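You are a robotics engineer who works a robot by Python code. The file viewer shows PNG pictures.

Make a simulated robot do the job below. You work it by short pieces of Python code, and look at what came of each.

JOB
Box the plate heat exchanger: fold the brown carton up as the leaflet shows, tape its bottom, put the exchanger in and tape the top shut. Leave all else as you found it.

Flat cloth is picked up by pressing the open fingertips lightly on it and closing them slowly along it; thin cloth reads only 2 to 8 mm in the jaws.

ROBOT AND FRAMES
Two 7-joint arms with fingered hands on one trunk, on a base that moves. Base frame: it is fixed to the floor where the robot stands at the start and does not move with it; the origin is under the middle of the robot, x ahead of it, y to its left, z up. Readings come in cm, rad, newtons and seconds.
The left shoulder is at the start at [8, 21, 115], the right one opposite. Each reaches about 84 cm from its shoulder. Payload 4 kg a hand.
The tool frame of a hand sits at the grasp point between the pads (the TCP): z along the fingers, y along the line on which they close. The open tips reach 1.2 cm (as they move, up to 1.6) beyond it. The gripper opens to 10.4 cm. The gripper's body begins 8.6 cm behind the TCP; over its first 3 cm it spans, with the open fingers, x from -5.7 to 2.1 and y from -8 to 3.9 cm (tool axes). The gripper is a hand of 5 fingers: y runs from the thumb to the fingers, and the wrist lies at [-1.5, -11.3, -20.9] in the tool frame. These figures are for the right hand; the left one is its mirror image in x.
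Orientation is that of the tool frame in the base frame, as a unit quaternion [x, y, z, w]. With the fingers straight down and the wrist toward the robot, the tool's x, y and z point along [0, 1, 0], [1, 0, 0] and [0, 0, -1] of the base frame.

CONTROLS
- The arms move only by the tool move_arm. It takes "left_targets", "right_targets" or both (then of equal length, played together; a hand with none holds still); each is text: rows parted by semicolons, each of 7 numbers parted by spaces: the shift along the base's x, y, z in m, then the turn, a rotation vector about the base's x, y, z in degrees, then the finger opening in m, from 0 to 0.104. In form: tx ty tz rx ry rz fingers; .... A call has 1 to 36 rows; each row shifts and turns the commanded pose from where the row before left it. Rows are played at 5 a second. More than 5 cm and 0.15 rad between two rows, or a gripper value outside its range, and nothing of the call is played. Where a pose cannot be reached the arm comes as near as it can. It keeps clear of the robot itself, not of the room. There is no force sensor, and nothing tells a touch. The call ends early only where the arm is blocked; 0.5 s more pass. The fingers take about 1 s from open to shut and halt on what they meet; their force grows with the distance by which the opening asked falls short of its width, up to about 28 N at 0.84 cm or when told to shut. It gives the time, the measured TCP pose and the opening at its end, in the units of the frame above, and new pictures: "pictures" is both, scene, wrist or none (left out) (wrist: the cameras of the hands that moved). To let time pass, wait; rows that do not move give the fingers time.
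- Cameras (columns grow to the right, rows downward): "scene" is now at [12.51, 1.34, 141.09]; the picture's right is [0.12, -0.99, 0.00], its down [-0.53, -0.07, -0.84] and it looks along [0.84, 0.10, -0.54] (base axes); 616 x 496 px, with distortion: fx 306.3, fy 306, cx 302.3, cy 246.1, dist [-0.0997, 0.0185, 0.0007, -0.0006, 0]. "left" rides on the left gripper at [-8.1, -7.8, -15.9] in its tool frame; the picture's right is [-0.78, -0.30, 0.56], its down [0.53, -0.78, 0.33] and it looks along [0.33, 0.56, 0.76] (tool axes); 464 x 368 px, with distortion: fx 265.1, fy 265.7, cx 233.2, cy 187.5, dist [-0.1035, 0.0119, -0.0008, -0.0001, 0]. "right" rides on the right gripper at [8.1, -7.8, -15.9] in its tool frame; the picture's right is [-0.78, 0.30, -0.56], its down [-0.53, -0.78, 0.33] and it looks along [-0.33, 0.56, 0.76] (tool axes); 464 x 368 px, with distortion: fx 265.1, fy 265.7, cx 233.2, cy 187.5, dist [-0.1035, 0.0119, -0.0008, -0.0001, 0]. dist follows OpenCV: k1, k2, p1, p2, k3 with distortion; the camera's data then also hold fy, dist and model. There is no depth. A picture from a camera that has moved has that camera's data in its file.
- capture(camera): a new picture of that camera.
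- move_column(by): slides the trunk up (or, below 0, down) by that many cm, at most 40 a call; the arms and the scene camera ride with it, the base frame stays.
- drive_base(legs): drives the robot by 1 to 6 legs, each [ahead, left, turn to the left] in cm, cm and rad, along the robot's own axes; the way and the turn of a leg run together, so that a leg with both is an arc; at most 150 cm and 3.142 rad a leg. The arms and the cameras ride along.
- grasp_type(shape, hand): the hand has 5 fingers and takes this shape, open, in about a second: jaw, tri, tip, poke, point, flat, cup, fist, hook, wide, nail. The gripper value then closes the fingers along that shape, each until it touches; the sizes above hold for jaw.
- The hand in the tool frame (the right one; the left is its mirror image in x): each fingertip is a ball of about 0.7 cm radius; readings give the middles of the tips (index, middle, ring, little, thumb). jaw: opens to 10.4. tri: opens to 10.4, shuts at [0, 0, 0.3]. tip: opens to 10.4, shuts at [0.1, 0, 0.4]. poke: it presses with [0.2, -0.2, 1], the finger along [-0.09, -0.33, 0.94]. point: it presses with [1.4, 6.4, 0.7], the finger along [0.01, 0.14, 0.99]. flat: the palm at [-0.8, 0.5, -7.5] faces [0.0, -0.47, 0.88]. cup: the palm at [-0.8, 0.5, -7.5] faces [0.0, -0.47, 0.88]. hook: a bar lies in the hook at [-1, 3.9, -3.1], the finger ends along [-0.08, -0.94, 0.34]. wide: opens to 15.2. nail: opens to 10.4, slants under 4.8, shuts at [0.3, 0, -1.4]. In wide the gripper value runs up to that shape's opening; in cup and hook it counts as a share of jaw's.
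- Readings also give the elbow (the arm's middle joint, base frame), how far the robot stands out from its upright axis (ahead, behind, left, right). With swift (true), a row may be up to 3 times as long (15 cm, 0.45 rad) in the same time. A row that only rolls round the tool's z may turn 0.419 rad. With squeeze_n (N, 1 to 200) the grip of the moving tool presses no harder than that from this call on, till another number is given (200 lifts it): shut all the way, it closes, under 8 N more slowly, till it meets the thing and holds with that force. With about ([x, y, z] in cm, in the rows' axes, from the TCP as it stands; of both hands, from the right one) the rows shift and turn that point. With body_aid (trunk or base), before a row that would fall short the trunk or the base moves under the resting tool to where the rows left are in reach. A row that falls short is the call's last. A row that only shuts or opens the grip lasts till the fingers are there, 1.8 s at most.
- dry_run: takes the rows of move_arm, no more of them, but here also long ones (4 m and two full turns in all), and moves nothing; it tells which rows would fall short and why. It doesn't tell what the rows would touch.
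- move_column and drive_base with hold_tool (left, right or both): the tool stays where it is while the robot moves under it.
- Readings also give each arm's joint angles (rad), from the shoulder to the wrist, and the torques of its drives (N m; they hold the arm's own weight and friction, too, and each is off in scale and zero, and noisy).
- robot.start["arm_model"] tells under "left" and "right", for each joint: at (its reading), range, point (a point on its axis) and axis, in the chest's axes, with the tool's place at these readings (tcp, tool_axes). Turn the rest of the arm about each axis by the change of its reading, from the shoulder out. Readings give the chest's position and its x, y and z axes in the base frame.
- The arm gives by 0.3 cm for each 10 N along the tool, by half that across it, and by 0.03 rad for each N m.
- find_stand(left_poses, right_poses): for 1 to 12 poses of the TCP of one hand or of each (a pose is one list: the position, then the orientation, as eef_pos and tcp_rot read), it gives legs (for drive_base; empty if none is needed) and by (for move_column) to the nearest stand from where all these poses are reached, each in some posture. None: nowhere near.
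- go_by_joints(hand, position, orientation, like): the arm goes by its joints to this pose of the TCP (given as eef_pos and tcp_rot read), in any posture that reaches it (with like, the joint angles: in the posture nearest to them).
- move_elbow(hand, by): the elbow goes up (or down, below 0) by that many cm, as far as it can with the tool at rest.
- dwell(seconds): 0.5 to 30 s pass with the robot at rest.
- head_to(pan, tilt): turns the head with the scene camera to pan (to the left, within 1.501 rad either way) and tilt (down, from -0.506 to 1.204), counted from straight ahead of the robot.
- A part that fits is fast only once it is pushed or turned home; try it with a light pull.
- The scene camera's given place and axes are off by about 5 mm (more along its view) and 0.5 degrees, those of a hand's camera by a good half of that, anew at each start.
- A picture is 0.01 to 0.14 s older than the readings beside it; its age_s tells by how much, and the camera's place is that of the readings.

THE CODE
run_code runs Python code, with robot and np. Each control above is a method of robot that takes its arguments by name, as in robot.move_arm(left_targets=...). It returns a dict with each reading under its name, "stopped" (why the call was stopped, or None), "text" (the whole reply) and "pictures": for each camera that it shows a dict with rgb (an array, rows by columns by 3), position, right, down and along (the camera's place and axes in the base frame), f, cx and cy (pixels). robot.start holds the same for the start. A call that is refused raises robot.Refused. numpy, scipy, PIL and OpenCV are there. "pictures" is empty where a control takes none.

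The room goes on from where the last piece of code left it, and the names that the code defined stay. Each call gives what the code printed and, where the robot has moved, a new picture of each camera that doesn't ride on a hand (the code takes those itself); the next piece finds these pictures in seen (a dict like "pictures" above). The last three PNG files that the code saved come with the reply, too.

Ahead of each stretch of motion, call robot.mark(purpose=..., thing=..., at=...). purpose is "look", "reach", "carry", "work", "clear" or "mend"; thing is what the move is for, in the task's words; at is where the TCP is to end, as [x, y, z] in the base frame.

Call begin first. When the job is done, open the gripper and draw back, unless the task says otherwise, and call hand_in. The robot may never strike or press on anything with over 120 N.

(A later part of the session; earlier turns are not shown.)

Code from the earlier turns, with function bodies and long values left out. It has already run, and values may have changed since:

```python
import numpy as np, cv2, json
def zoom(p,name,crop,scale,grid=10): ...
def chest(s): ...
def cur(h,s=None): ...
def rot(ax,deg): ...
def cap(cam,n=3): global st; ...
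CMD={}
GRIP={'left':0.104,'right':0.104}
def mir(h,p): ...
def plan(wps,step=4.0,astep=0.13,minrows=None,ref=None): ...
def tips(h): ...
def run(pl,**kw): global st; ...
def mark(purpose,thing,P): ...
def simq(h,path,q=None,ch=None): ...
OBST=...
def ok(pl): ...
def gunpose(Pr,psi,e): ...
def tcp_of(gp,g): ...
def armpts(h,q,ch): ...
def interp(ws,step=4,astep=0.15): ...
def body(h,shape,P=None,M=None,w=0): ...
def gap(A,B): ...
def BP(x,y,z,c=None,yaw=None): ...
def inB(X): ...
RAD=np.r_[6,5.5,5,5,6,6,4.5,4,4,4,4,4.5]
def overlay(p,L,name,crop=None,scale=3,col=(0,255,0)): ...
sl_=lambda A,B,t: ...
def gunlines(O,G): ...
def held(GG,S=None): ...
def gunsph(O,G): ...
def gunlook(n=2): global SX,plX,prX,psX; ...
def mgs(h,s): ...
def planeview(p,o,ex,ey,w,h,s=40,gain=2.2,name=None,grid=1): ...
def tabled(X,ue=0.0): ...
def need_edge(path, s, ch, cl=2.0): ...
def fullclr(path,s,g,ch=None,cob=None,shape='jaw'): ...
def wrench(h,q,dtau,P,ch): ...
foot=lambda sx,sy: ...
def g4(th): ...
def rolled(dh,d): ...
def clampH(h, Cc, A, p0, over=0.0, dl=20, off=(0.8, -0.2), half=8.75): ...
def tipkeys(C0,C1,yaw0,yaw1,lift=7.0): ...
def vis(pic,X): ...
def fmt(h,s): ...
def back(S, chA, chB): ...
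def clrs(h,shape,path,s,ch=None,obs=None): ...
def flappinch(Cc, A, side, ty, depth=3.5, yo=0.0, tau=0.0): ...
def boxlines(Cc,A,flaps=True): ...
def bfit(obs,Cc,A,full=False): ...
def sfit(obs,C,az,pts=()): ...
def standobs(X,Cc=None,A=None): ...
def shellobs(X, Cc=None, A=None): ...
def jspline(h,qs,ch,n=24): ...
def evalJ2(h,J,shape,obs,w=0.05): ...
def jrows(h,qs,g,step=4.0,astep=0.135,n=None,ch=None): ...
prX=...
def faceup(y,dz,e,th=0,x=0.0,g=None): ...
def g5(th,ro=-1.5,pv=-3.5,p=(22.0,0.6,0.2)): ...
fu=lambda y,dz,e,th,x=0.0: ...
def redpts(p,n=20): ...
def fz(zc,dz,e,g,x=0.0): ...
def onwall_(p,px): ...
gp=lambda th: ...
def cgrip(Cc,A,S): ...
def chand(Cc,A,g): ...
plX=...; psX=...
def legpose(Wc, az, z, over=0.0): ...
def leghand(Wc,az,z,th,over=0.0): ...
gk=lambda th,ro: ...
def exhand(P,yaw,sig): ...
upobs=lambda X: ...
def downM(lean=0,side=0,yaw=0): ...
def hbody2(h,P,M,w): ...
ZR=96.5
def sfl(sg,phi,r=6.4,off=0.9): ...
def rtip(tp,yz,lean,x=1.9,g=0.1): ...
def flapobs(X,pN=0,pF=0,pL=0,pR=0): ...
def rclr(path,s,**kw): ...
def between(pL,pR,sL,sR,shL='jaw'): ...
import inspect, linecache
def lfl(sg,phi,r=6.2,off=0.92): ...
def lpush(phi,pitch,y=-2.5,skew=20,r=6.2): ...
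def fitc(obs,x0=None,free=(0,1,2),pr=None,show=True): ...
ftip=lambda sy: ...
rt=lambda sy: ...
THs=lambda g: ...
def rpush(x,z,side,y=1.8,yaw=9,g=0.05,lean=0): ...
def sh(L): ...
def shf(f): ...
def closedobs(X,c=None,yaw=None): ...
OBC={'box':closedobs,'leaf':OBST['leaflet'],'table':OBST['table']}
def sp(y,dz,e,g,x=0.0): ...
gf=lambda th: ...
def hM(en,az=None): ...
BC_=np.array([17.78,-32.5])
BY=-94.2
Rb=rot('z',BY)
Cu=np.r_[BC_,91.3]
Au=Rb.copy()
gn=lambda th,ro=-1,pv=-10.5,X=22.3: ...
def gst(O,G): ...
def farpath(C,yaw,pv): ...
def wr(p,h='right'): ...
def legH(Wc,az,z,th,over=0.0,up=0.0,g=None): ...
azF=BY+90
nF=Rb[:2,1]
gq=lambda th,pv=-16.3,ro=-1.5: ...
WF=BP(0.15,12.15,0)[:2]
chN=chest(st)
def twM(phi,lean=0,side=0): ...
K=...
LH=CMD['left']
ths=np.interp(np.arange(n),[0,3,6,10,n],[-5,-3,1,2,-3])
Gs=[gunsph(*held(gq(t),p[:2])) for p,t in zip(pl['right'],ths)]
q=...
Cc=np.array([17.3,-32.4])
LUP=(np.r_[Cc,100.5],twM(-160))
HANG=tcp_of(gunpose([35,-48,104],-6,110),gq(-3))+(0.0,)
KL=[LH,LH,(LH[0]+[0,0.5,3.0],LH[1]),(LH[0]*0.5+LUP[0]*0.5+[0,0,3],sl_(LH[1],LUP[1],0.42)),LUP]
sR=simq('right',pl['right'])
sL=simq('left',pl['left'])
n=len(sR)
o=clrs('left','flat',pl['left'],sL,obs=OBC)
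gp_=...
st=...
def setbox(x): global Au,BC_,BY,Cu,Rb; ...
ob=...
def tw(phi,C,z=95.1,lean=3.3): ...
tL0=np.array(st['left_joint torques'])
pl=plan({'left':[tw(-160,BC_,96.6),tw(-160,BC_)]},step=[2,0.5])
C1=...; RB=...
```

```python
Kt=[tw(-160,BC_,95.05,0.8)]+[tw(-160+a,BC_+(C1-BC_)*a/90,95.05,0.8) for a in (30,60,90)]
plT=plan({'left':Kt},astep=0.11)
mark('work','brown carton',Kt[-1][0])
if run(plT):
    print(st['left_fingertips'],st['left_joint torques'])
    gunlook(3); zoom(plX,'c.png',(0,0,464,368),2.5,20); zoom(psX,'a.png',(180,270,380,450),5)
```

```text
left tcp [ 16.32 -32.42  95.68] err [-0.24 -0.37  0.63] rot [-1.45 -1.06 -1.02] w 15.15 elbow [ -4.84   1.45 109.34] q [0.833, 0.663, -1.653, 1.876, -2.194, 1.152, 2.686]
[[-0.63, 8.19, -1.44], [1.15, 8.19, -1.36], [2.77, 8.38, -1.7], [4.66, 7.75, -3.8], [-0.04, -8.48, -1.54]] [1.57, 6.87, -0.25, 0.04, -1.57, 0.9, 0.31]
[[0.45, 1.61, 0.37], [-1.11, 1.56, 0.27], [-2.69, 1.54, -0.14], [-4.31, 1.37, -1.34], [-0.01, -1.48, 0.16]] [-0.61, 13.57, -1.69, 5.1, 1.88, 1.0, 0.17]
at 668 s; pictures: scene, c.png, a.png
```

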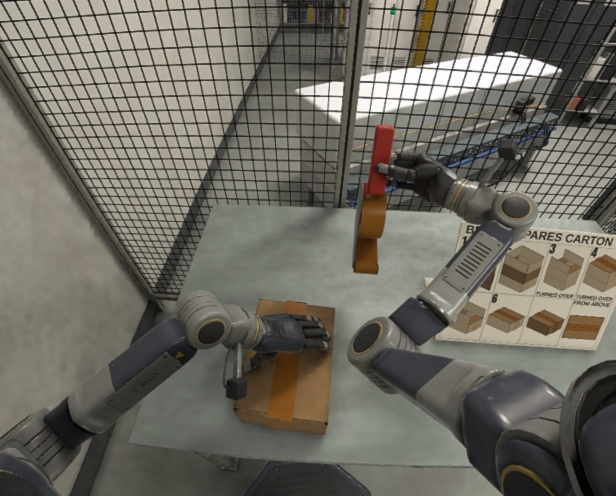

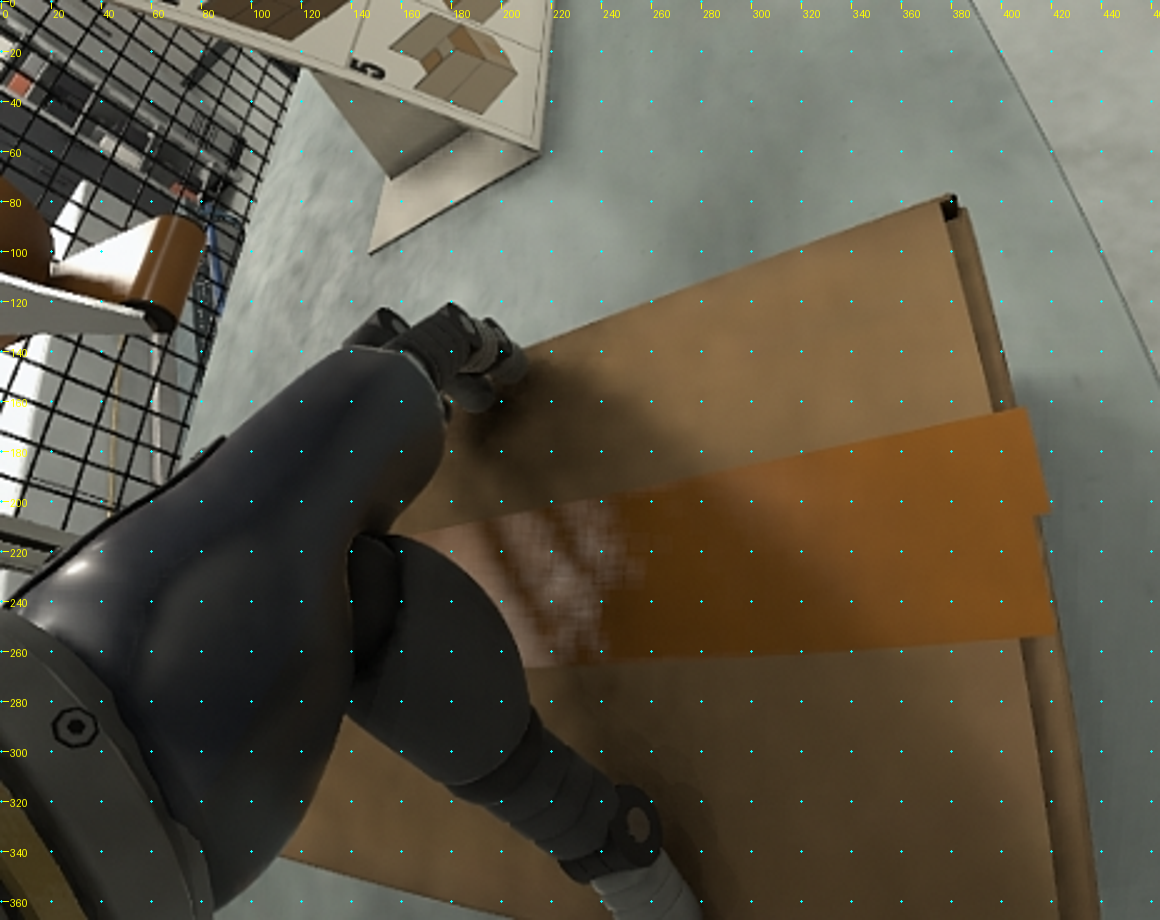

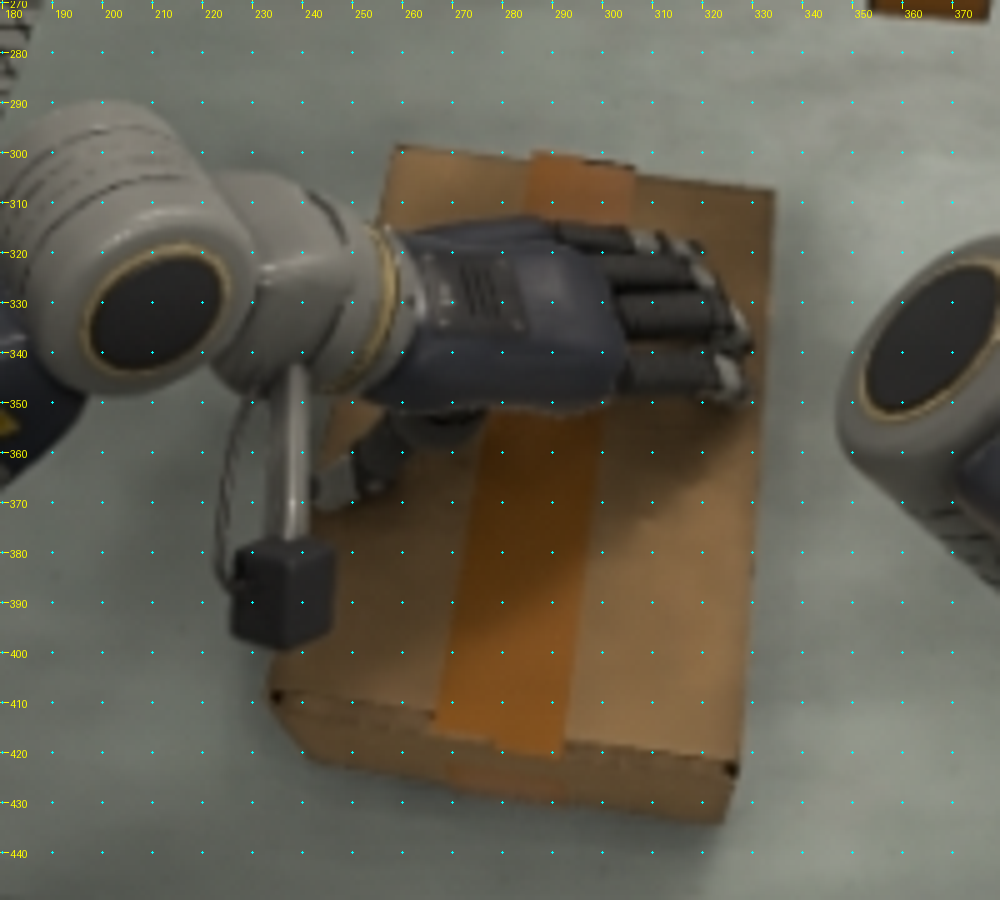

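```python
qR=np.array(st['right_joint angles']); chN=chest(st); SR=cur('right')
def legtest(Wc,az,ch=None,q=None,show=False):
    ch=ch or chN; n=np.array([np.cos(np.radians(az)),np.sin(np.radians(az))]); C=Wc-n*12.15
    ws=[tcp_of(gunpose(np.r_[Wc+n*4.2,102],az,118),gq(-2)),tcp_of(gunpose(np.r_[Wc+n*4.2,95],az,145),gq(2)),legH(Wc,az,91.4,2,-2)[:2],legH(Wc,az,91.4,-1,0.7)[:2],legH(Wc,az,95.2,-5,0.8)[:2]]
    p0=interp([SR,ws[0]]); pp=interp(ws,5,0.2); s0=simq('right',p0,qR if q is None else q,ch); s=simq('right',pp,s0[-1][0],ch)
    lf=bx=tb=99
    for p,x in zip(pp,s):
        B=np.r_[hbody2('right',p[0],p[1],0.02),np.c_[armpts('right',x[0],ch),RAD]]; G=gunsph(*held(gq(0),p))
        lf=min(lf,(OBST['leaflet'](np.r_[B,G][:,:3])-np.r_[B,G][:,3]).min()); bx=min(bx,(closedobs(B[:,:3],C,az-90)-B[:,3]).min()); tb=min(tb,(OBST['table'](B[:,:3])-B[:,3]).min())
    mg=mgs('right',s); e=max(x[1] for x in s)
    if show: print(fmt('right',s0),fmt('right',s),s[-1][0].round(2),s[-1][2].round(0),'min|q5|',min(abs(x[0][5]) for x in s).round(2))
    return e,mg.min(),int(mg.argmin()),lf,bx,tb
import time; t0=time.time()
for az in (-30,-50,-70,-90,-105):
    print('az',az)
    for v in (-22,-30,-38):
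        print('  v',v,' | '.join('u%d e%.0f m%.1f(%d) l%.0f b%.0f t%.0f'%(u,*legtest(np.array([u,v],float),az)) for u in (16,24,32,40)))
print(time.time()-t0)
```

```text
az -30
  v -22 u16 e0 m0.1(0) l17 b15 t4 | u24 e0 m0.5(0) l16 b15 t4 | u32 e0 m0.9(0) l15 b15 t4 | u40 e0 m0.4(3) l15 b15 t4
  v -30 u16 e0 m0.3(3) l10 b15 t4 | u24 e0 m0.5(3) l8 b13 t4 | u32 e0 m0.8(3) l7 b14 t4 | u40 e0 m0.4(3) l7 b15 t4
  v -38 u16 e0 m0.3(3) l4 b13 t4 | u24 e0 m0.5(3) l0 b7 t4 | u32 e0 m0.7(5) l-1 b9 t4 | u40 e0 m0.4(3) l-0 b13 t4
az -50
  v -22 u16 e0 m0.0(6) l19 b15 t4 | u24 e0 m0.0(0) l15 b15 t4 | u32 e0 m0.5(0) l13 b15 t4 | u40 e0 m0.8(0) l13 b15 t4
  v -30 u16 e0 m0.1(6) l14 b15 t4 | u24 e0 m0.0(0) l8 b15 t4 | u32 e0 m0.6(3) l5 b15 t4 | u40 e0 m0.9(3) l6 b15 t4
  v -38 u16 e0 m0.1(3) l7 b15 t4 | u24 e0 m0.2(0) l4 b15 t4 | u32 e0 m0.5(3) l-2 b14 t4 | u40 e0 m0.8(3) l-0 b15 t4
az -70
  v -22 u16 e1 m0.0(6) l20 b15 t4 | u24 e2 m0.0(0) l18 b15 t4 | u32 e5 m0.0(2) l16 b13 t4 | u40 e0 m0.6(0) l13 b15 t4
  v -30 u16 e0 m0.0(6) l12 b15 t4 | u24 e0 m0.0(2) l10 b15 t4 | u32 e0 m0.2(0) l10 b15 t4 | u40 e0 m0.6(0) l6 b15 t4
  v -38 u16 e0 m0.0(6) l7 b15 t4 | u24 e0 m0.1(2) l2 b15 t4 | u32 e0 m0.3(0) l2 b15 t4 | u40 e0 m0.7(3) l1 b15 t4
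az -90
  v -22 u16 e14 m0.0(0) l22 b15 t4 | u24 e0 m0.0(0) l19 b15 t4 | u32 e0 m0.2(2) l17 b15 t4 | u40 e0 m0.2(2) l16 b15 t4
  v -30 u16 e14 m0.0(0) l17 b15 t4 | u24 e1 m0.0(0) l12 b15 t4 | u32 e0 m0.0(0) l9 b15 t4 | u40 e0 m0.3(2) l8 b15 t4
  v -38 u16 e8 m0.0(0) l14 b15 t4 | u24 e4 m0.0(0) l7 b15 t4 | u32 e0 m0.0(0) l1 b15 t4 | u40 e0 m0.5(2) l1 b15 t4
az -105
  v -22 u16 e17 m0.0(0) l27 b14 t4 | u24 e2 m0.0(2) l23 b15 t4 | u32 e0 m0.0(2) l19 b15 t4 | u40 e0 m0.1(2) l17 b15 t4
  v -30 u16 e14 m0.0(0) l23 b13 t4 | u24 e3 m0.0(2) l17 b15 t4 | u32 e0 m0.1(2) l12 b15 t4 | u40 e0 m0.2(2) l10 b15 t4
  v -38 u16 e11 m0.0(0) l18 b15 t4 | u24 e4 m0.0(2) l13 b15 t4 | u32 e0 m0.0(2) l7 b15 t4 | u40 e0 m0.3(2) l2 b15 t4
9.07213544845581
at 668 s; pictures: none, as the robot has not moved
```

```python
from scipy.optimize import minimize
SUP={'8pt':np.array([[x,y] for x in (-8.6,-0.2,0.2,8.6) for y in (-11.7,11.7)]),'4pt':np.array([[x,y] for x in (-8.6,8.6) for y in (-11.7,11.7)]),'uni':np.array([[x,y] for x in np.linspace(-7,7,5) for y in np.linspace(-10,10,6)])}
def r2(a): a=np.radians(a); return np.array([[np.cos(a),-np.sin(a)],[np.sin(a),np.cos(a)]])
def pushstep(S,c,nin,vp,mu):
    # c contact point in body, nin inward normal, vp pusher velocity in body; returns twist (vx,vy,w)
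    t=np.array([nin[1],-nin[0]])
    def tw_(x,vt): w=x; vc=nin*(vp@nin)+t*vt; return np.r_[vc-w*np.array([-c[1],c[0]]),w]
    def vel(T): return T[:2]+T[2]*np.c_[-S[:,1],S[:,0]]
    def P(T): return np.sqrt((vel(T)**2).sum(1)+1e-4*(vp@vp)).mean()
    from scipy.optimize import minimize_scalar,brentq
    sc=np.linalg.norm(vp)
    def sol(vt):
        T=tw_(minimize_scalar(lambda w:P(tw_(w,vt)),bounds=(-sc,sc),method='bounded',options={'xatol':1e-5}).x,vt); V=vel(T); F=(V/np.sqrt((V**2).sum(1)+1e-4*(vp@vp))[:,None]).mean(0); return T,(F@t)/max(F@nin,1e-3)
    T,r=sol(vp@t)
    if abs(r)<=mu: return T
    sg=np.sign(r); lo=vp@t-sg*6*sc
    try: return sol(brentq(lambda vt:sol(vt)[1]-sg*mu,lo,vp@t,xtol=1e-3))[0]
    except Exception: return T
def simpush(path,C,yaw,S,mu,rad=0.8):
    C=np.array(C,float); out=[]
    for p,q in zip(path[:-1],path[1:]):
        L=r2(-yaw)@(q-C); cp_=np.clip(L,[-8.7,-12.15],[8.7,12.15]); d=L-cp_; dist=np.linalg.norm(d)
        if dist<rad and dist>1e-6:
            nin=-d/dist; vp=r2(-yaw)@(q-p); vp=vp+nin*((rad-dist)-vp@nin)
            T=pushstep(S,cp_,nin,vp,mu); C=C+r2(yaw)@T[:2]; yaw+=np.degrees(T[2])
        out.append((C.copy(),yaw,r2(-yaw)@(q-C)))
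    return out
for x0,piv in ((6.0,(-10,0)),(6.0,(-9,4)),(6.0,(-8,8)),(6.5,(-12,5))):
    Pv=BC_+r2(BY)@piv; f0=BC_+r2(BY)@[x0,-12.96]; path=[Pv+r2(a)@(f0-Pv) for a in np.arange(0,126,1.0)]
    print('start',x0,'pivot',piv)
    for nm,S in SUP.items():
        for mu in (0.4,0.8):
            o=simpush(path,BC_,BY,S,mu); print('   ',nm,mu,' '.join('[%s %.0f f%s]'%(o[i][0].round(0),o[i][1]-BY,o[i][2].round(1)) for i in (29,59,89,124)))
```

```text
start 6.0 pivot (-10, 0)
    8pt 0.4 [[ 24. -34.] 21 f[  5.7 -12.9]] [[ 32. -30.] 39 f[  5.5 -12.9]] [[ 37. -23.] 54 f[  5.3 -13. ]] [[ 41. -12.] 62 f[  5.1 -13. ]]
    8pt 0.8 [[ 24. -34.] 21 f[  5.7 -12.9]] [[ 32. -30.] 39 f[  5.5 -12.9]] [[ 37. -23.] 54 f[  5.3 -13. ]] [[ 41. -12.] 62 f[  5.2 -12.9]]
    4pt 0.4 [[ 24. -34.] 20 f[  5.7 -12.9]] [[ 32. -31.] 37 f[  5.5 -12.9]] [[ 38. -24.] 51 f[  5.3 -13. ]] [[ 42. -12.] 57 f[  5. -13.]]
    4pt 0.8 [[ 24. -34.] 20 f[  5.7 -12.9]] [[ 32. -31.] 37 f[  5.5 -12.9]] [[ 38. -24.] 51 f[  5.3 -13. ]] [[ 42. -12.] 56 f[  5.2 -12.9]]
    uni 0.4 [[ 22. -32.] 32 f[  5.6 -12.9]] [[ 26. -29.] 64 f[  5.2 -12.9]] [[ 28. -24.] 96 f[  4.8 -12.9]] [[ 27. -18.] 133 f[  4.3 -12.9]]
    uni 0.8 [[ 22. -32.] 32 f[  5.6 -12.9]] [[ 26. -29.] 64 f[  5.2 -12.9]] [[ 28. -24.] 96 f[  4.8 -12.9]] [[ 27. -18.] 133 f[  4.3 -12.9]]
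start 6.0 pivot (-9, 4)
    8pt 0.4 [[ 24. -35.] 24 f[  5.7 -12.9]] [[ 31. -34.] 48 f[  5.4 -12.9]] [[ 37. -28.] 70 f[  5.1 -12.9]] [[ 39. -18.] 92 f[  4.8 -12.9]]
    8pt 0.8 [[ 24. -35.] 24 f[  5.7 -12.9]] [[ 31. -34.] 48 f[  5.4 -12.9]] [[ 37. -28.] 70 f[  5.1 -12.9]] [[ 39. -18.] 92 f[  4.8 -12.9]]
    4pt 0.4 [[ 24. -35.] 23 f[  5.7 -12.9]] [[ 31. -34.] 45 f[  5.4 -12.9]] [[ 37. -28.] 66 f[  5.1 -12.9]] [[ 41. -17.] 86 f[  4.9 -12.9]]
    4pt 0.8 [[ 24. -35.] 23 f[  5.7 -12.9]] [[ 31. -34.] 45 f[  5.4 -12.9]] [[ 37. -28.] 66 f[  5.1 -12.9]] [[ 41. -17.] 86 f[  4.9 -12.9]]
    uni 0.4 [[ 22. -33.] 35 f[  5.6 -12.9]] [[ 25. -32.] 67 f[  6.4 -12.9]] [[ 27. -29.] 97 f[  8.1 -12.9]] [[ 27. -28.] 106 f[15.6 -5.5]]
    uni 0.8 [[ 22. -33.] 35 f[  5.5 -12.9]] [[ 26. -33.] 70 f[  5.1 -12.9]] [[ 29. -30.] 104 f[  5.  -12.9]] [[ 30. -27.] 139 f[  6.8 -12.9]]
start 6.0 pivot (-8, 8)
    8pt 0.4 [[ 23. -36.] 25 f[  6.9 -12.9]] [[ 29. -36.] 52 f[  6.7 -12.9]] [[ 36. -33.] 79 f[  6.3 -12.9]] [[ 39. -25.] 111 f[  5.9 -12.9]]
    8pt 0.8 [[ 23. -37.] 28 f[  5.6 -12.9]] [[ 30. -37.] 55 f[  5.3 -12.9]] [[ 36. -33.] 82 f[  4.9 -12.9]] [[ 40. -25.] 114 f[  4.5 -12.9]]
    4pt 0.4 [[ 23. -36.] 24 f[  7.1 -12.9]] [[ 30. -36.] 50 f[  6.8 -12.9]] [[ 36. -33.] 75 f[  6.5 -12.9]] [[ 40. -24.] 105 f[  6.1 -12.9]]
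    4pt 0.8 [[ 23. -37.] 27 f[  5.6 -12.9]] [[ 30. -37.] 53 f[  5.3 -12.9]] [[ 37. -33.] 79 f[  5.  -12.9]] [[ 41. -25.] 109 f[  4.6 -12.9]]
    uni 0.4 [[ 21. -33.] 32 f[  8.4 -12.9]] [[ 21. -33.] 34 f[17.1 -4.4]] [[ 21. -33.] 34 f[20.6  8.1]] [[ 21. -33.] 34 f[16.2 22.6]]
    uni 0.8 [[ 21. -35.] 36 f[  6.5 -12.9]] [[ 23. -35.] 60 f[ 11.2 -11.6]] [[ 23. -35.] 60 f[19.8 -1.8]] [[ 23. -35.] 60 f[22.  13.2]]
start 6.5 pivot (-12, 5)
    8pt 0.4 [[ 25. -35.] 27 f[  6.1 -12.9]] [[ 32. -33.] 54 f[  5.8 -12.9]] [[ 38. -26.] 81 f[  5.4 -12.9]] [[ 40. -16.] 110 f[  5.1 -12.9]]
    8pt 0.8 [[ 25. -35.] 27 f[  6.1 -12.9]] [[ 32. -33.] 54 f[  5.8 -12.9]] [[ 38. -26.] 81 f[  5.4 -12.9]] [[ 40. -16.] 110 f[  5.1 -12.9]]
    4pt 0.4 [[ 25. -35.] 26 f[  6.2 -12.9]] [[ 33. -33.] 51 f[  5.8 -12.9]] [[ 39. -26.] 76 f[  5.5 -12.9]] [[ 41. -15.] 102 f[  5.2 -12.9]]
    4pt 0.8 [[ 25. -35.] 26 f[  6.2 -12.9]] [[ 33. -33.] 51 f[  5.8 -12.9]] [[ 39. -26.] 76 f[  5.5 -12.9]] [[ 41. -15.] 102 f[  5.2 -12.9]]
    uni 0.4 [[ 22. -33.] 39 f[  6.1 -12.9]] [[ 26. -31.] 74 f[  8.  -12.9]] [[ 26. -31.] 80 f[16.3 -5.8]] [[ 26. -31.] 80 f[20.8  9. ]]
    uni 0.8 [[ 22. -33.] 40 f[  6.  -12.9]] [[ 26. -32.] 78 f[  6.  -12.9]] [[ 28. -30.] 108 f[  9.3 -12.7]] [[ 28. -30.] 108 f[20.2 -1.6]]
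at 668 s; pictures: none, as the robot has not moved
```

```python
def arc(C,yaw,f,piv,deg,n=None):
    Pv=C+r2(yaw)@piv; f0=C+r2(yaw)@f; return [Pv+r2(a)@(f0-Pv) for a in np.linspace(0,deg,n or int(deg)+1)]
for nm,S in SUP.items():
  for mu in (0.4,0.8):
    o=simpush(arc(BC_,BY,[9.52,9.0],[0,-10.5],65),BC_,BY,S,mu); C2,Y2,f2=o[-1]
    o=simpush(arc(C2,Y2,[-9.52,-9.0],[0,10.5],75),C2,Y2,S,mu); C3,Y3,f3=o[-1]
    print(nm,mu,'after B',C2.round(1),round(Y2,1),f2.round(1),'after C',C3.round(1),round(Y3,1),f3.round(1),'wall',(C3-r2(Y3)@[0,12.15]).round(1),'az',round(Y3-90))
PK=np.array([0.2,-0.2,0.3])
def pk(xy,z,phi,lean=0,side=0): M=twM(phi,lean,side); return np.r_[xy,z]-M@mir('left',PK),M,0.0
qL=np.array(st['left_joint angles']); SL=CMD['left']
pB=arc(BC_,BY,[9.52,9.0],[0,-10.5],65,5); C2=BC_+r2(BY)@[0,-10.5]+r2(BY+65)@[0,10.5]; pC=arc(C2,BY+65,[-9.52,-9.0],[0,10.5],75,5); print(np.round(pB,1).tolist(),np.round(pC,1).tolist())
for phB,phC,lean in (((-100,-90),(-150,-100),0),((-100,-110),(-130,-90),0),((-100,-110),(-170,-110),0),((-100,-110),(-150,-100),-15),((-100,-110),(-120,-90),-20)):
    ws=[SL[:2],pk(pB[0],100,phB[0],lean)[:2]]+[pk(p,94.3,a,lean)[:2] for p,a in zip(pB,np.linspace(*phB,5))]
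    s=simq('left',interp(ws),qL); w2=[ws[-1],pk(pB[-1],99.5,phB[1],lean)[:2],pk(pC[0],99.5,phC[0],lean)[:2],pk(pC[0],94.3,phC[0],lean)[:2]]
    s2=simq('left',interp(w2),s[-1][0]); w3=[pk(p,94.3,a,lean)[:2] for p,a in zip(pC,np.linspace(*phC,5))]; s3=simq('left',interp(w3),s2[-1][0])
    print(phB,phC,lean,'\n  B',fmt('left',s),'\n  T',fmt('left',s2),s2[-1][0].round(2),s2[-1][2].round(0),s2[-1][3].round(0),'\n  C',fmt('left',s3))
```

```text
8pt 0.4 after B [ 12.3 -21.4] -32.3 [9.5 8.3] after C [ 26.3 -21. ] 39.4 [-9.5 -8.2] wall [ 34.  -30.4] az -51
8pt 0.8 after B [ 12.4 -21.4] -32.1 [9.5 8.2] after C [ 26.4 -21. ] 39.8 [-9.5 -8.1] wall [ 34.2 -30.3] az -50
4pt 0.4 after B [ 12.2 -18.9] -44.1 [9.5 8.4] after C [ 28.6 -22.7] 13.8 [-9.5 -8.3] wall [ 31.5 -34.5] az -76
4pt 0.8 after B [ 12.2 -18.9] -44.1 [9.5 8.4] after C [ 28.6 -22.7] 13.8 [-9.5 -8.3] wall [ 31.5 -34.5] az -76
uni 0.4 after B [ 13.1 -23.9] -19.5 [9.5 8.1] after C [ 23.7 -21.1] 67.0 [-9.5 -7.9] wall [ 34.9 -25.8] az -23
uni 0.8 after B [ 13.1 -23.9] -19.5 [9.5 8.1] after C [ 23.7 -21.1] 67.0 [-9.5 -7.9] wall [ 34.9 -25.8] az -23
[[25.7, -42.8], [28.0, -37.1], [28.6, -31.0], [27.5, -25.0], [24.8, -19.5]] [[-0.6, -25.9], [4.3, -30.9], [10.6, -34.2], [17.6, -35.2], [24.5, -33.9]]
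(-100, -90) (-150, -100) 0 
  B e0.0 m[1.1, 1.1, 1.1, 0.8, 0.8, 0.6, 0.4] 
  T e0.0 m[0.9, 1.2, 0.7, 0.5, 1.1, 0.2, 1.0] [ 0.93  0.73 -1.88  1.97 -1.8   1.7   1.57] [ -6.   3. 111.] [ 10. -22. 116.] 
  C e0.0 m[1.1, 1.3, 0.8, 0.7, 1.0, 0.3, 1.0]
(-100, -110) (-130, -90) 0 
  B e0.0 m[1.3, 1.1, 1.1, 0.8, 0.8, 0.4, 0.4] 
  T e0.0 m[0.7, 1.2, 0.6, 0.4, 1.0, 0.3, 1.1] [ 1.22  0.67 -2.    2.05 -1.89  1.61  1.74] [-12.   4. 110.] [  8. -18. 116.] 
  C e0.0 m[0.8, 1.4, 0.7, 0.6, 0.9, 0.4, 0.8]
(-100, -110) (-170, -110) 0 
  B e0.0 m[1.3, 1.1, 1.1, 0.8, 0.8, 0.4, 0.4] 
  T e0.0 m[1.2, 1.2, 0.8, 0.6, 1.1, 0.1, 1.3] [ 0.69  0.77 -1.82  1.91 -1.76  1.8   1.39] [ -1.   2. 112.] [ 11. -26. 116.] 
  C e0.0 m[1.3, 1.3, 0.9, 0.7, 1.1, 0.2, 1.2]
(-100, -110) (-150, -100) -15 
  B e0.0 m[1.2, 1.2, 1.1, 0.8, 0.8, 0.4, 0.4] 
  T e0.0 m[0.9, 1.2, 0.8, 0.7, 1.2, 0.1, 1.4] [ 0.95  0.62 -1.76  1.77 -1.64  1.86  1.4 ] [ -8.   1. 109.] [ 14. -19. 112.] 
  C e0.0 m[1.0, 1.4, 0.9, 0.9, 1.2, 0.2, 1.3]
(-100, -110) (-120, -90) -20 
  B e0.0 m[1.2, 1.2, 1.0, 0.8, 0.8, 0.3, 0.4] 
  T e0.0 m[0.3, 1.2, 0.6, 0.6, 1.2, 0.1, 1.3] [ 1.6   0.5  -2.02  1.86 -1.69  1.77  1.51] [-18.  -1. 107.] [ 10. -11. 110.] 
  C e0.0 m[0.4, 1.4, 0.6, 0.7, 1.0, 0.3, 1.2]
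at 668 s; pictures: none, as the robot has not moved
```

```python
H2=tcp_of(gunpose([37,-52,108.5],-12,110),gq(-3))+(0.0,)
pl=plan({'left':[(SL[0]+[0,0,3],SL[1],0.152),(np.array([20,-35,101.5]),twM(-90),0.152)],'right':[(CMD['right'][0]*0.7+H2[0]*0.3,sl_(CMD['right'][1],H2[1],0.3),0.0),H2]},step=[1.5,2],astep=0.1)
sR=simq('right',pl['right']); print(fmt('right',sR),sR[-1][2].round(0)); clrs('right','jaw',pl['right'],sR,obs=OBC); G2_=gunsph(*held(gq(-3),H2[:2])); print('gun-leaf',(OBST['leaflet'](G2_[:,:3])-G2_[:,3]).min().round(1))
mark('mend','brown carton',np.r_[pB[0],94.3])
if ok(pl) and run(pl):
    st=robot.grasp_type(shape='poke',hand='left'); print(st['left_width'],st['left_fingertips'],st['text'][:300])
    gunlook(2); zoom(plX,'c.png',(0,0,464,368),2.5,20); zoom(psX,'a.png',(200,250,400,450),5)
```

```text
e0.0 m[1.7, 1.3, 1.6, 1.0, 2.0, 0.3, 2.4] [ 16. -51. 113.]
right {'box': (10.2, 0), 'leaf': (10.6, 0), 'table': (18.9, 0), 'gun': (301.8, 0)}
gun-leaf 13.0
dry [6, 6] every row is in reach
left fingertips at the last pose, as now bent (base frame): [[83.5, 2.7, 102.9], [85.1, 3.3, 102.8], [86.7, 3.7, 103.2], [88.2, 5.0, 105.3], [78.2, 18.4, 103.1]]
right fingertips at the last pose, as now bent (base frame): [[112.6, 2.5, 129.4], [112.4, 2.4, 127.9], [112.1, 2.0, 126.3], [112.0, 0.8, 124.7], [109.7, 1.8, 129.5]]
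left tcp [ 19.76 -34.85 101.5 ] err [-0.24  0.15  0.  ] rot [-0.09  0.13 -0.15] w 15.16 elbow [  4.23  -0.19 114.12] q [0.457, 0.915, -1.351, 1.684, -1.819, 1.306, 2.461]
right tcp [ 44.65 -54.06 129.25] err [-0.17 -0.04  0.09] rot [-0.11 -0.23 -0.11] w 1.9 elbow [ 15.52 -50.68 113.39] q [-0.033, 0.892, 0.925, 1.611, 0.773, -1.71, 0.656]
0.0 [[-0.09, 0.49, 0.4], [0.93, -0.3, -4.42], [2.46, -0.75, -5.25], [3.83, -0.86, -5.82], [-1.2, -0.09, -3.74]] time_s: 671.9
left_eef_pos: [81.16, 10.63, 101.56]
left_tcp_rot: [0.984, 0.181, -0.001, 0.001]
left_width: 0.0
left_shape: poke
left_fingertips: [[-0.09, 0.49, 0.4], [0.93, -0.3, -4.42], [2.46, -0.75, -5.25], [3.83, -0.86, -5.82], [-1.2, -0.09, -3.74]]
left_joint angles: [0.456, 0.915, -1.349, 1.684
[[0.51, 1.63, 0.37], [-1.11, 1.56, 0.27], [-2.69, 1.54, -0.14], [-4.34, 1.56, -1.15], [0.1, -1.5, 0.23]] [-0.38, 13.96, -1.77, 4.7, 1.82, 1.11, 0.15]
at 672 s; pictures: scene, c.png, a.png
```

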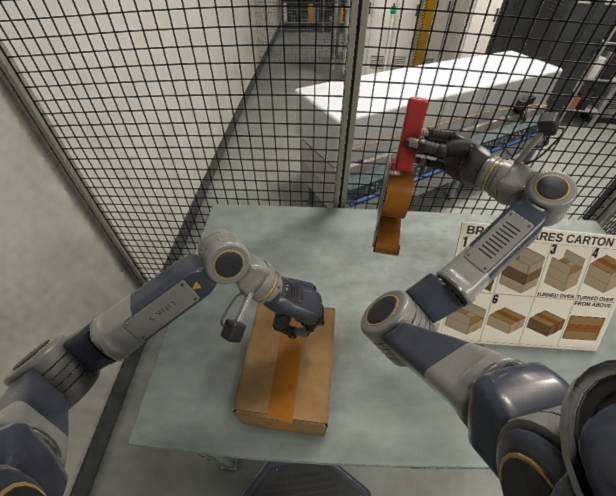

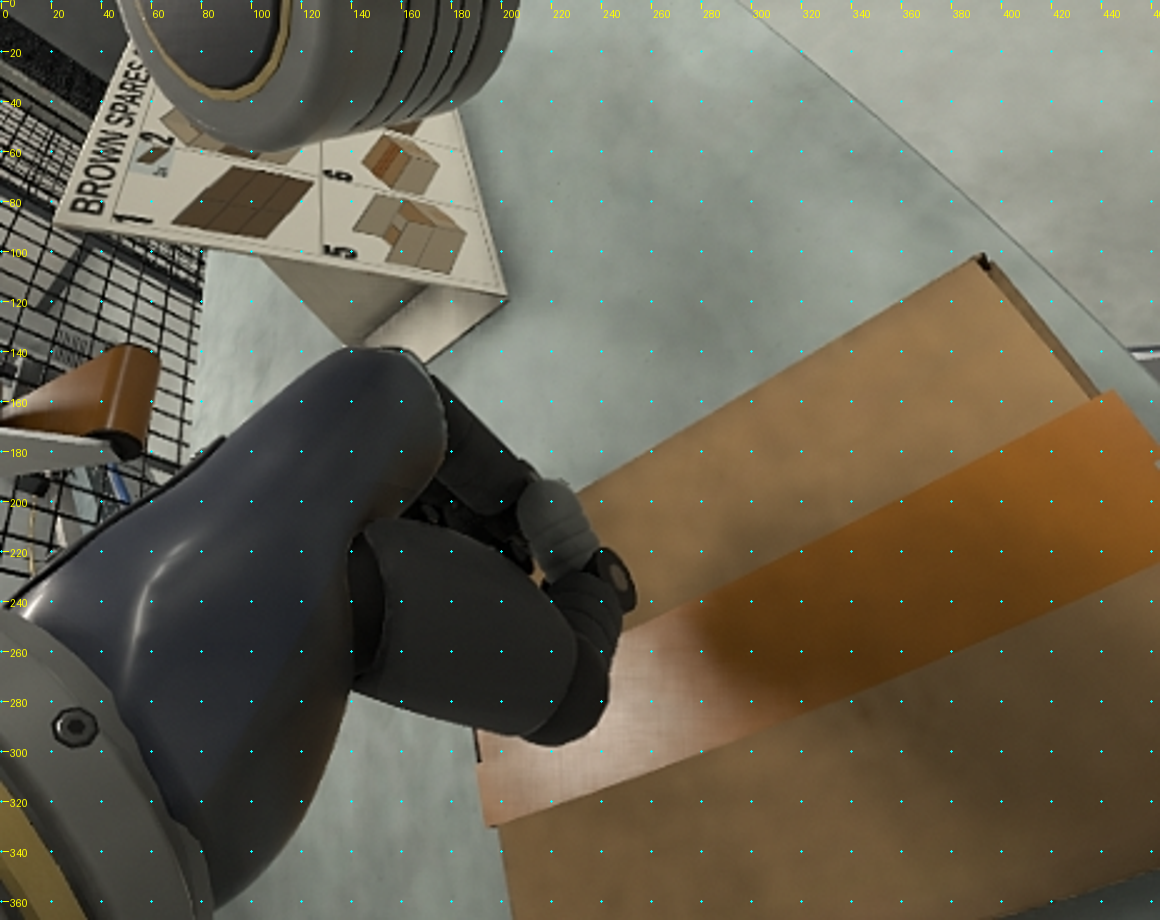

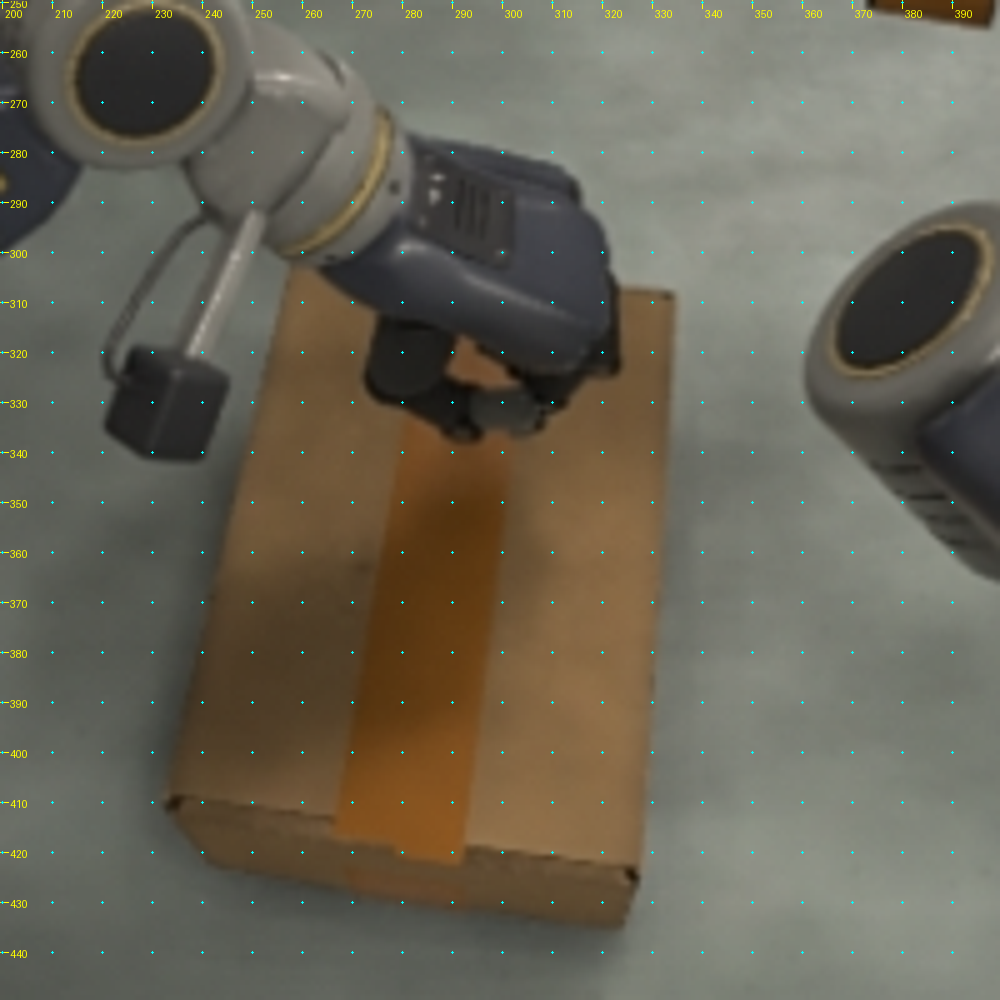

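```python
GRIP['left']=0.104; PK=np.array([0.09,0.49,0.4])
def pk(xy,z,phi,lean=0,side=0): M=twM(phi,lean,side); return np.r_[xy,z]-M@mir('left',PK),M,0.104
ob=[(psX,232,409.5,(-8.7,-12.1,ZR)),(psX,334.7,307.5,(8.7,12.1,ZR)),(psX,327.3,424.5,(8.7,-12.1,ZR)),(plX,394,101,(8.7,-12.1,ZR))]
setbox(fitc(ob))
pB=arc(BC_,BY,[9.5,9.2],[0,-10.5],66,7); st0=BC_+r2(BY)@[10.9,9.2]
KB=[pk(BC_+r2(BY)@[9.5,8.5],100.0,-98),pk(st0,97.8,-100),pk(st0,95.0,-100)]+[pk(p,95.0,a) for p,a in zip(pB,np.linspace(-100,-110,7))]
pl=plan({'left':KB},step=[3,1.6,1.5,0.8]+[1.45]*6,astep=0.1); sL=simq('left',pl['left']); print(len(sL),fmt('left',sL))
RB=np.r_[body('right','jaw',*cur('right'),0.02),np.c_[armpts('right',np.array(st['right_joint angles']),chN),RAD],gunsph(*held(gq(-3)))]
gp_=[gap(np.r_[hbody2('left',p[0],p[1],0.0),np.c_[armpts('left',x[0],chN),RAD]],RB) for p,x in zip(pl['left'],sL)]; print(round(min(gp_),1))
if min(gp_)>2.5 and ok(pl):
    mark('work','brown carton',KB[-1][0]); run(pl); print(st['left_fingertips'])
    gunlook(2); zoom(plX,'c.png',(0,0,464,368),2.5,20); zoom(psX,'a.png',(150,260,370,470),5)
```

```text
fit [ 17.36 -32.62 -94.77] res [[-0.1, 0.24], [0.26, -0.19], [-0.06, 0.02], [-0.05, 0.1]]
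28 e0.0 m[1.3, 1.1, 1.3, 1.0, 1.1, 0.4, 0.6]
4.1
dry [28] every row is in reach
left fingertips at the last pose, as now bent (base frame): [[79.8, 27.2, 95.0], [80.8, 28.0, 99.9], [82.4, 28.4, 100.7], [83.7, 28.5, 101.2], [78.7, 27.7, 99.1]]
left tcp [ 24.8  -18.39  95.28] err [-0.16  0.23 -0.12] rot [-0.08 -0.21  0.15] w 0.0 elbow [  1.87   2.92 114.86] q [0.628, 0.951, -1.306, 1.23, -1.595, 1.576, 1.567]
[[-0.19, 0.19, 0.46], [0.97, -0.39, -4.68], [2.49, -0.67, -5.51], [3.7, -0.77, -6.19], [-0.64, -0.29, -4.03]]
[[0.69, 1.62, 0.39], [-1.11, 1.56, 0.27], [-2.69, 1.54, -0.14], [-4.32, 1.47, -1.17], [0.1, -1.5, 0.23]] [-0.52, 14.03, -1.68, 4.67, 1.82, 1.17, 0.14]
at 678 s; pictures: scene, c.png, a.png
```

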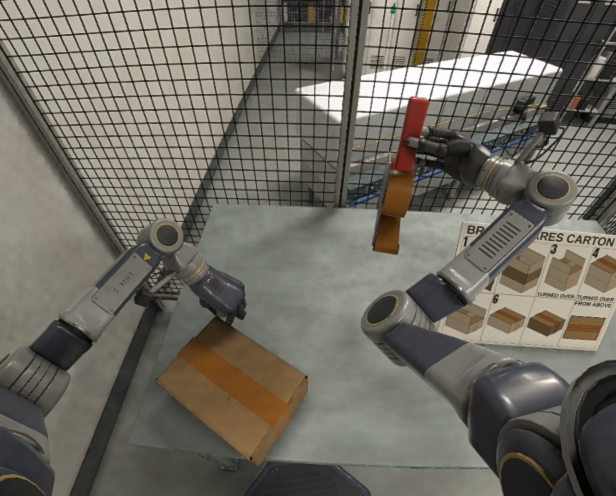

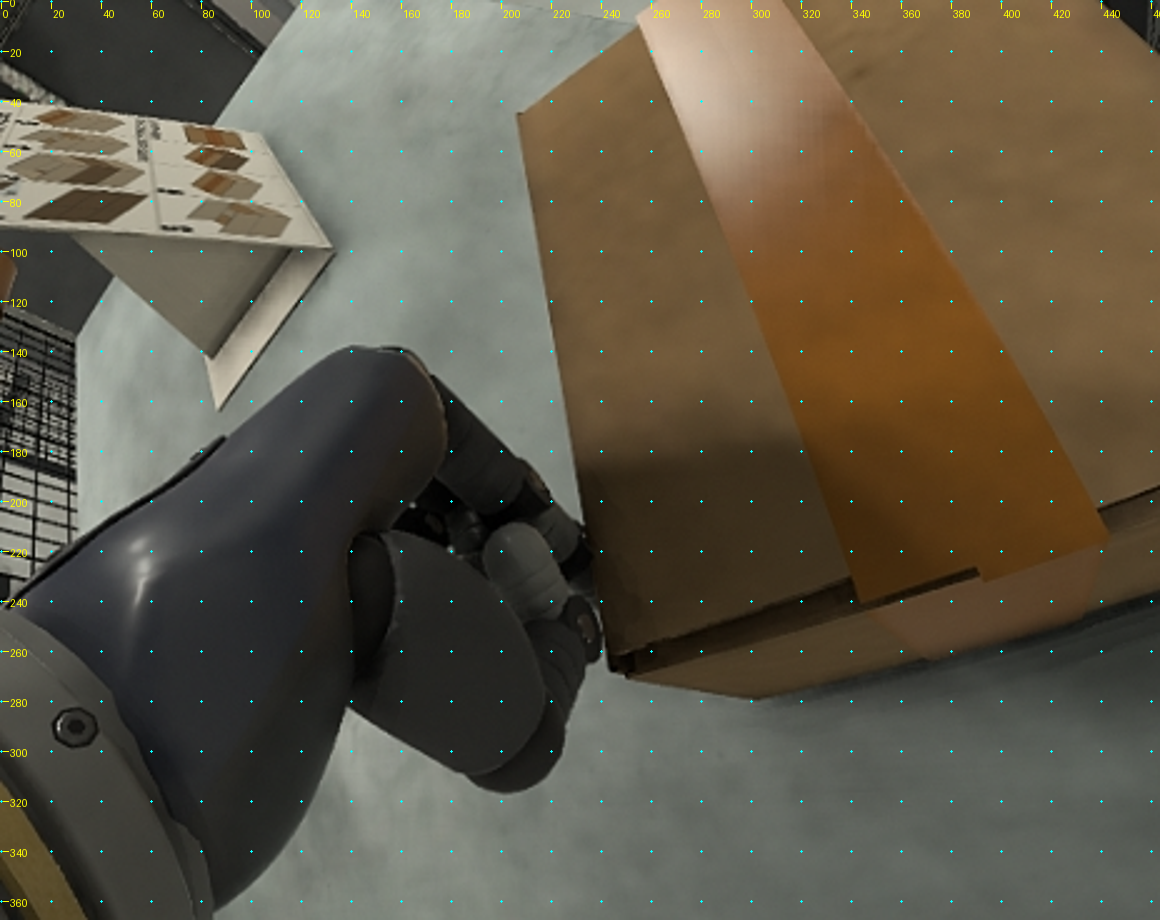

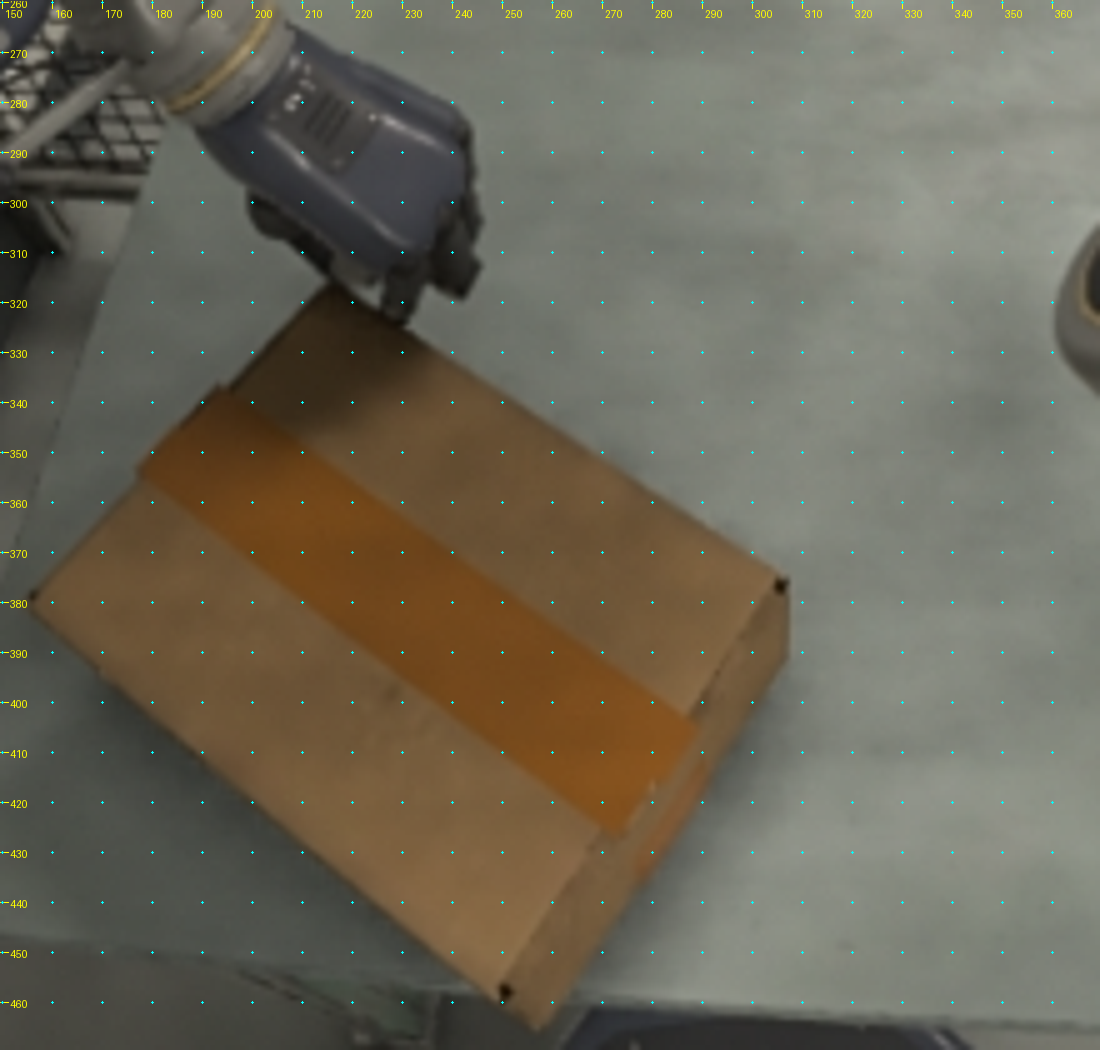

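```python
ob=[(psX,155.3,379.5,(-8.7,12.1,ZR)),(psX,250.5,459.5,(-8.7,-12.1,ZR)),(psX,307.3,375.5,(8.7,-12.1,ZR)),(psX,257,465.5,(-8.7,-12.1,86.2)),(psX,307.5,390.5,(8.7,-12.1,86.2)),(plX,206.5,45.5,(8.7,-12.1,ZR)),(plX,246,269,(8.7,12.1,ZR)),(plX,302,279.5,(8.7,12.1,86.2))]
setbox(fitc(ob,[12.3,-21.4,-32]))
pl_=cap('left',6); planeview(pl_,BP(9.5,12.15,98),-Rb[:,0],[0,0,-1],19,13,s=45,gain=1.9,name='a.png'); zoom(pl_,'b.png',(300,200,464,290),6)
for nm,S in SUP.items():
  for deg in (70,80):
    o=simpush(arc(BC_,BY,[-9.52,-9.2],[0,10.5],deg),BC_,BY,S,0.5); C3,Y3,f3=o[-1]; print(nm,deg,'after C',C3.round(1),round(Y3,1),f3.round(1),'wall',(C3-r2(Y3)@[0,12.15]).round(1),'az',round(Y3-90))
```

```text
fit [ 11.91 -21.61 -30.67] res [[-0.11, -0.08], [0.07, 0.33], [0.02, -0.04], [0.29, 0.19], [-0.13, 0.0], [0.0, -0.08], [-0.23, 0.27], [-0.05, 0.21]]
8pt 70 after C [ 25.1 -21.5] 36.4 [-9.5 -8.4] wall [ 32.3 -31.3] az -54
8pt 80 after C [ 26.6 -20.1] 46.2 [-9.5 -8.2] wall [ 35.4 -28.5] az -44
4pt 70 after C [ 27.7 -22.2] 23.8 [-9.5 -8.5] wall [ 32.6 -33.4] az -66
4pt 80 after C [ 29.7 -20.5] 31.6 [-9.5 -8.4] wall [ 36.1 -30.9] az -58
uni 70 after C [ 22.1 -21.3] 50.3 [-9.5 -8.2] wall [ 31.5 -29.1] az -40
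uni 80 after C [ 23.3 -20.5] 62.1 [-9.5 -8.1] wall [ 34.1 -26.2] az -28
at 678 s; pictures: a.png, b.png
```

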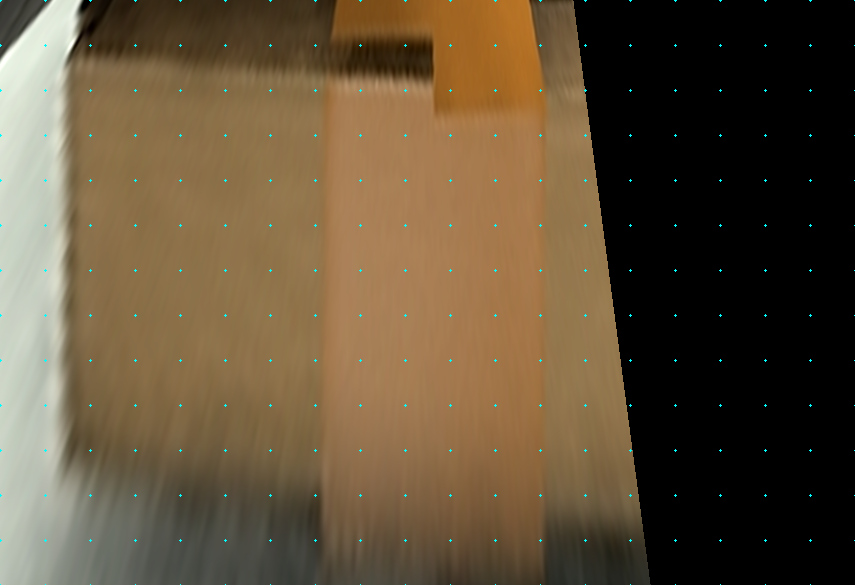

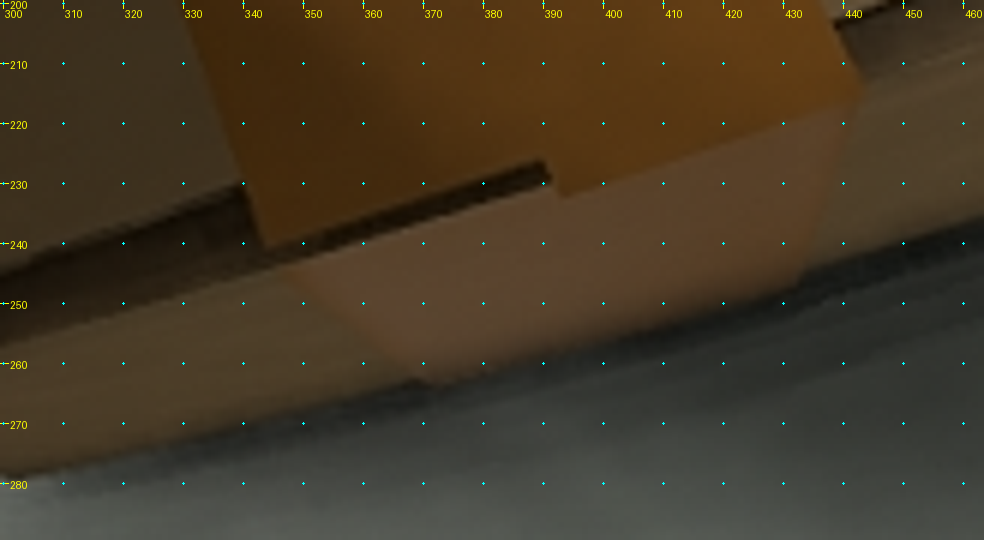

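```python
SL=CMD['left']; tipL=(SL[0]+SL[1]@mir('left',PK))[:2]
pC=arc(BC_,BY,[-9.5,-9.2],[0,10.5],81,8); st0=BC_+r2(BY)@[-10.9,-9.2]
KT=[pk(tipL+r2(BY)@[0.9,0],96.0,-110),pk(tipL+r2(BY)@[-0.5,-1],99.6,-112),pk(BC_+r2(BY)@[-1,-2],100.5,-124),pk(BC_+r2(BY)@[-10,-9],99.5,-135),pk(st0,97.6,-135,0,0),pk(st0,95.15,-135)]
KC=[pk(p,95.15,a) for p,a in zip(pC,np.linspace(-135,-95,8))]
p1=plan({'left':KT},step=[1,2,4,4,1.6,1.3],astep=0.1); s1=simq('left',p1['left']); print(len(s1),fmt('left',s1),s1[-1][0].round(2))
print([round(float(closedobs((p[0]+p[1]@mir('left',PK))[None])[0])-0.75,1) for p in p1['left']])
pl=plan({'left':KT+KC},step=[1,2,4,4,1.6,1.3,0.8]+[1.5]*7,astep=0.1); sL=simq('left',pl['left']); print(len(sL),fmt('left',sL))
gp_=[gap(np.r_[hbody2('left',p[0],p[1],0.0),np.c_[armpts('left',x[0],chN),RAD]],RB) for p,x in zip(pl['left'],sL)]; print(round(min(gp_),1))
n1=len(p1['left'])
if min(gp_)>2.5 and ok(pl):
    mark('reach','brown carton',KT[-1][0])
    if run({'left':pl['left'][:n1]}):
        mark('work','brown carton',KC[-1][0]); run({'left':pl['left'][n1:]})
    gunlook(2); zoom(plX,'c.png',(0,0,464,368),2.5,20); zoom(psX,'a.png',(150,240,370,450),5)
```

```text
15 e0.0 m[0.6, 1.1, 0.5, 0.4, 1.0, 0.2, 1.2] [ 1.27  0.74 -2.02  2.1  -1.83  1.66  1.65]
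[0.9, 1.1, 1.0, 2.1, 2.4, 2.7, 2.9, 2.9, 2.8, 2.4, 2.2, 1.9, 1.5, 1.4, 1.4]
38 e0.0 m[0.6, 1.1, 0.5, 0.4, 1.0, 0.2, 1.0]
8.8
dry [38] every row is in reach
left fingertips at the last pose, as now bent (base frame): [[86.0, 15.5, 95.2], [86.9, 16.4, 100.3], [88.3, 17.1, 101.1], [89.5, 17.5, 101.8], [85.5, 15.9, 99.7]]
left tcp [ -1.81 -23.41  95.58] err [-0.06  0.27  0.03] rot [ 0.16  0.03 -0.35] w 0.0 elbow [-11.4    6.98 113.19] q [1.225, 0.817, -2.033, 2.108, -1.789, 1.583, 1.674]
left tcp [ 26.44 -32.    95.54] err [-0.06 -0.02 -0.01] rot [ 0.22 -0.05 -0.26] w 0.0 elbow [  5.19  -2.25 113.53] q [0.361, 0.883, -1.244, 1.3, -1.758, 1.318, 2.046]
[[0.6, 1.55, 0.31], [-1.11, 1.56, 0.27], [-2.67, 1.51, -0.17], [-4.21, 1.47, -1.34], [0.09, -1.48, 0.18]] [-0.37, 14.32, -1.78, 5.02, 1.86, 1.05, 0.16]
at 687 s; pictures: scene, c.png, a.png
```

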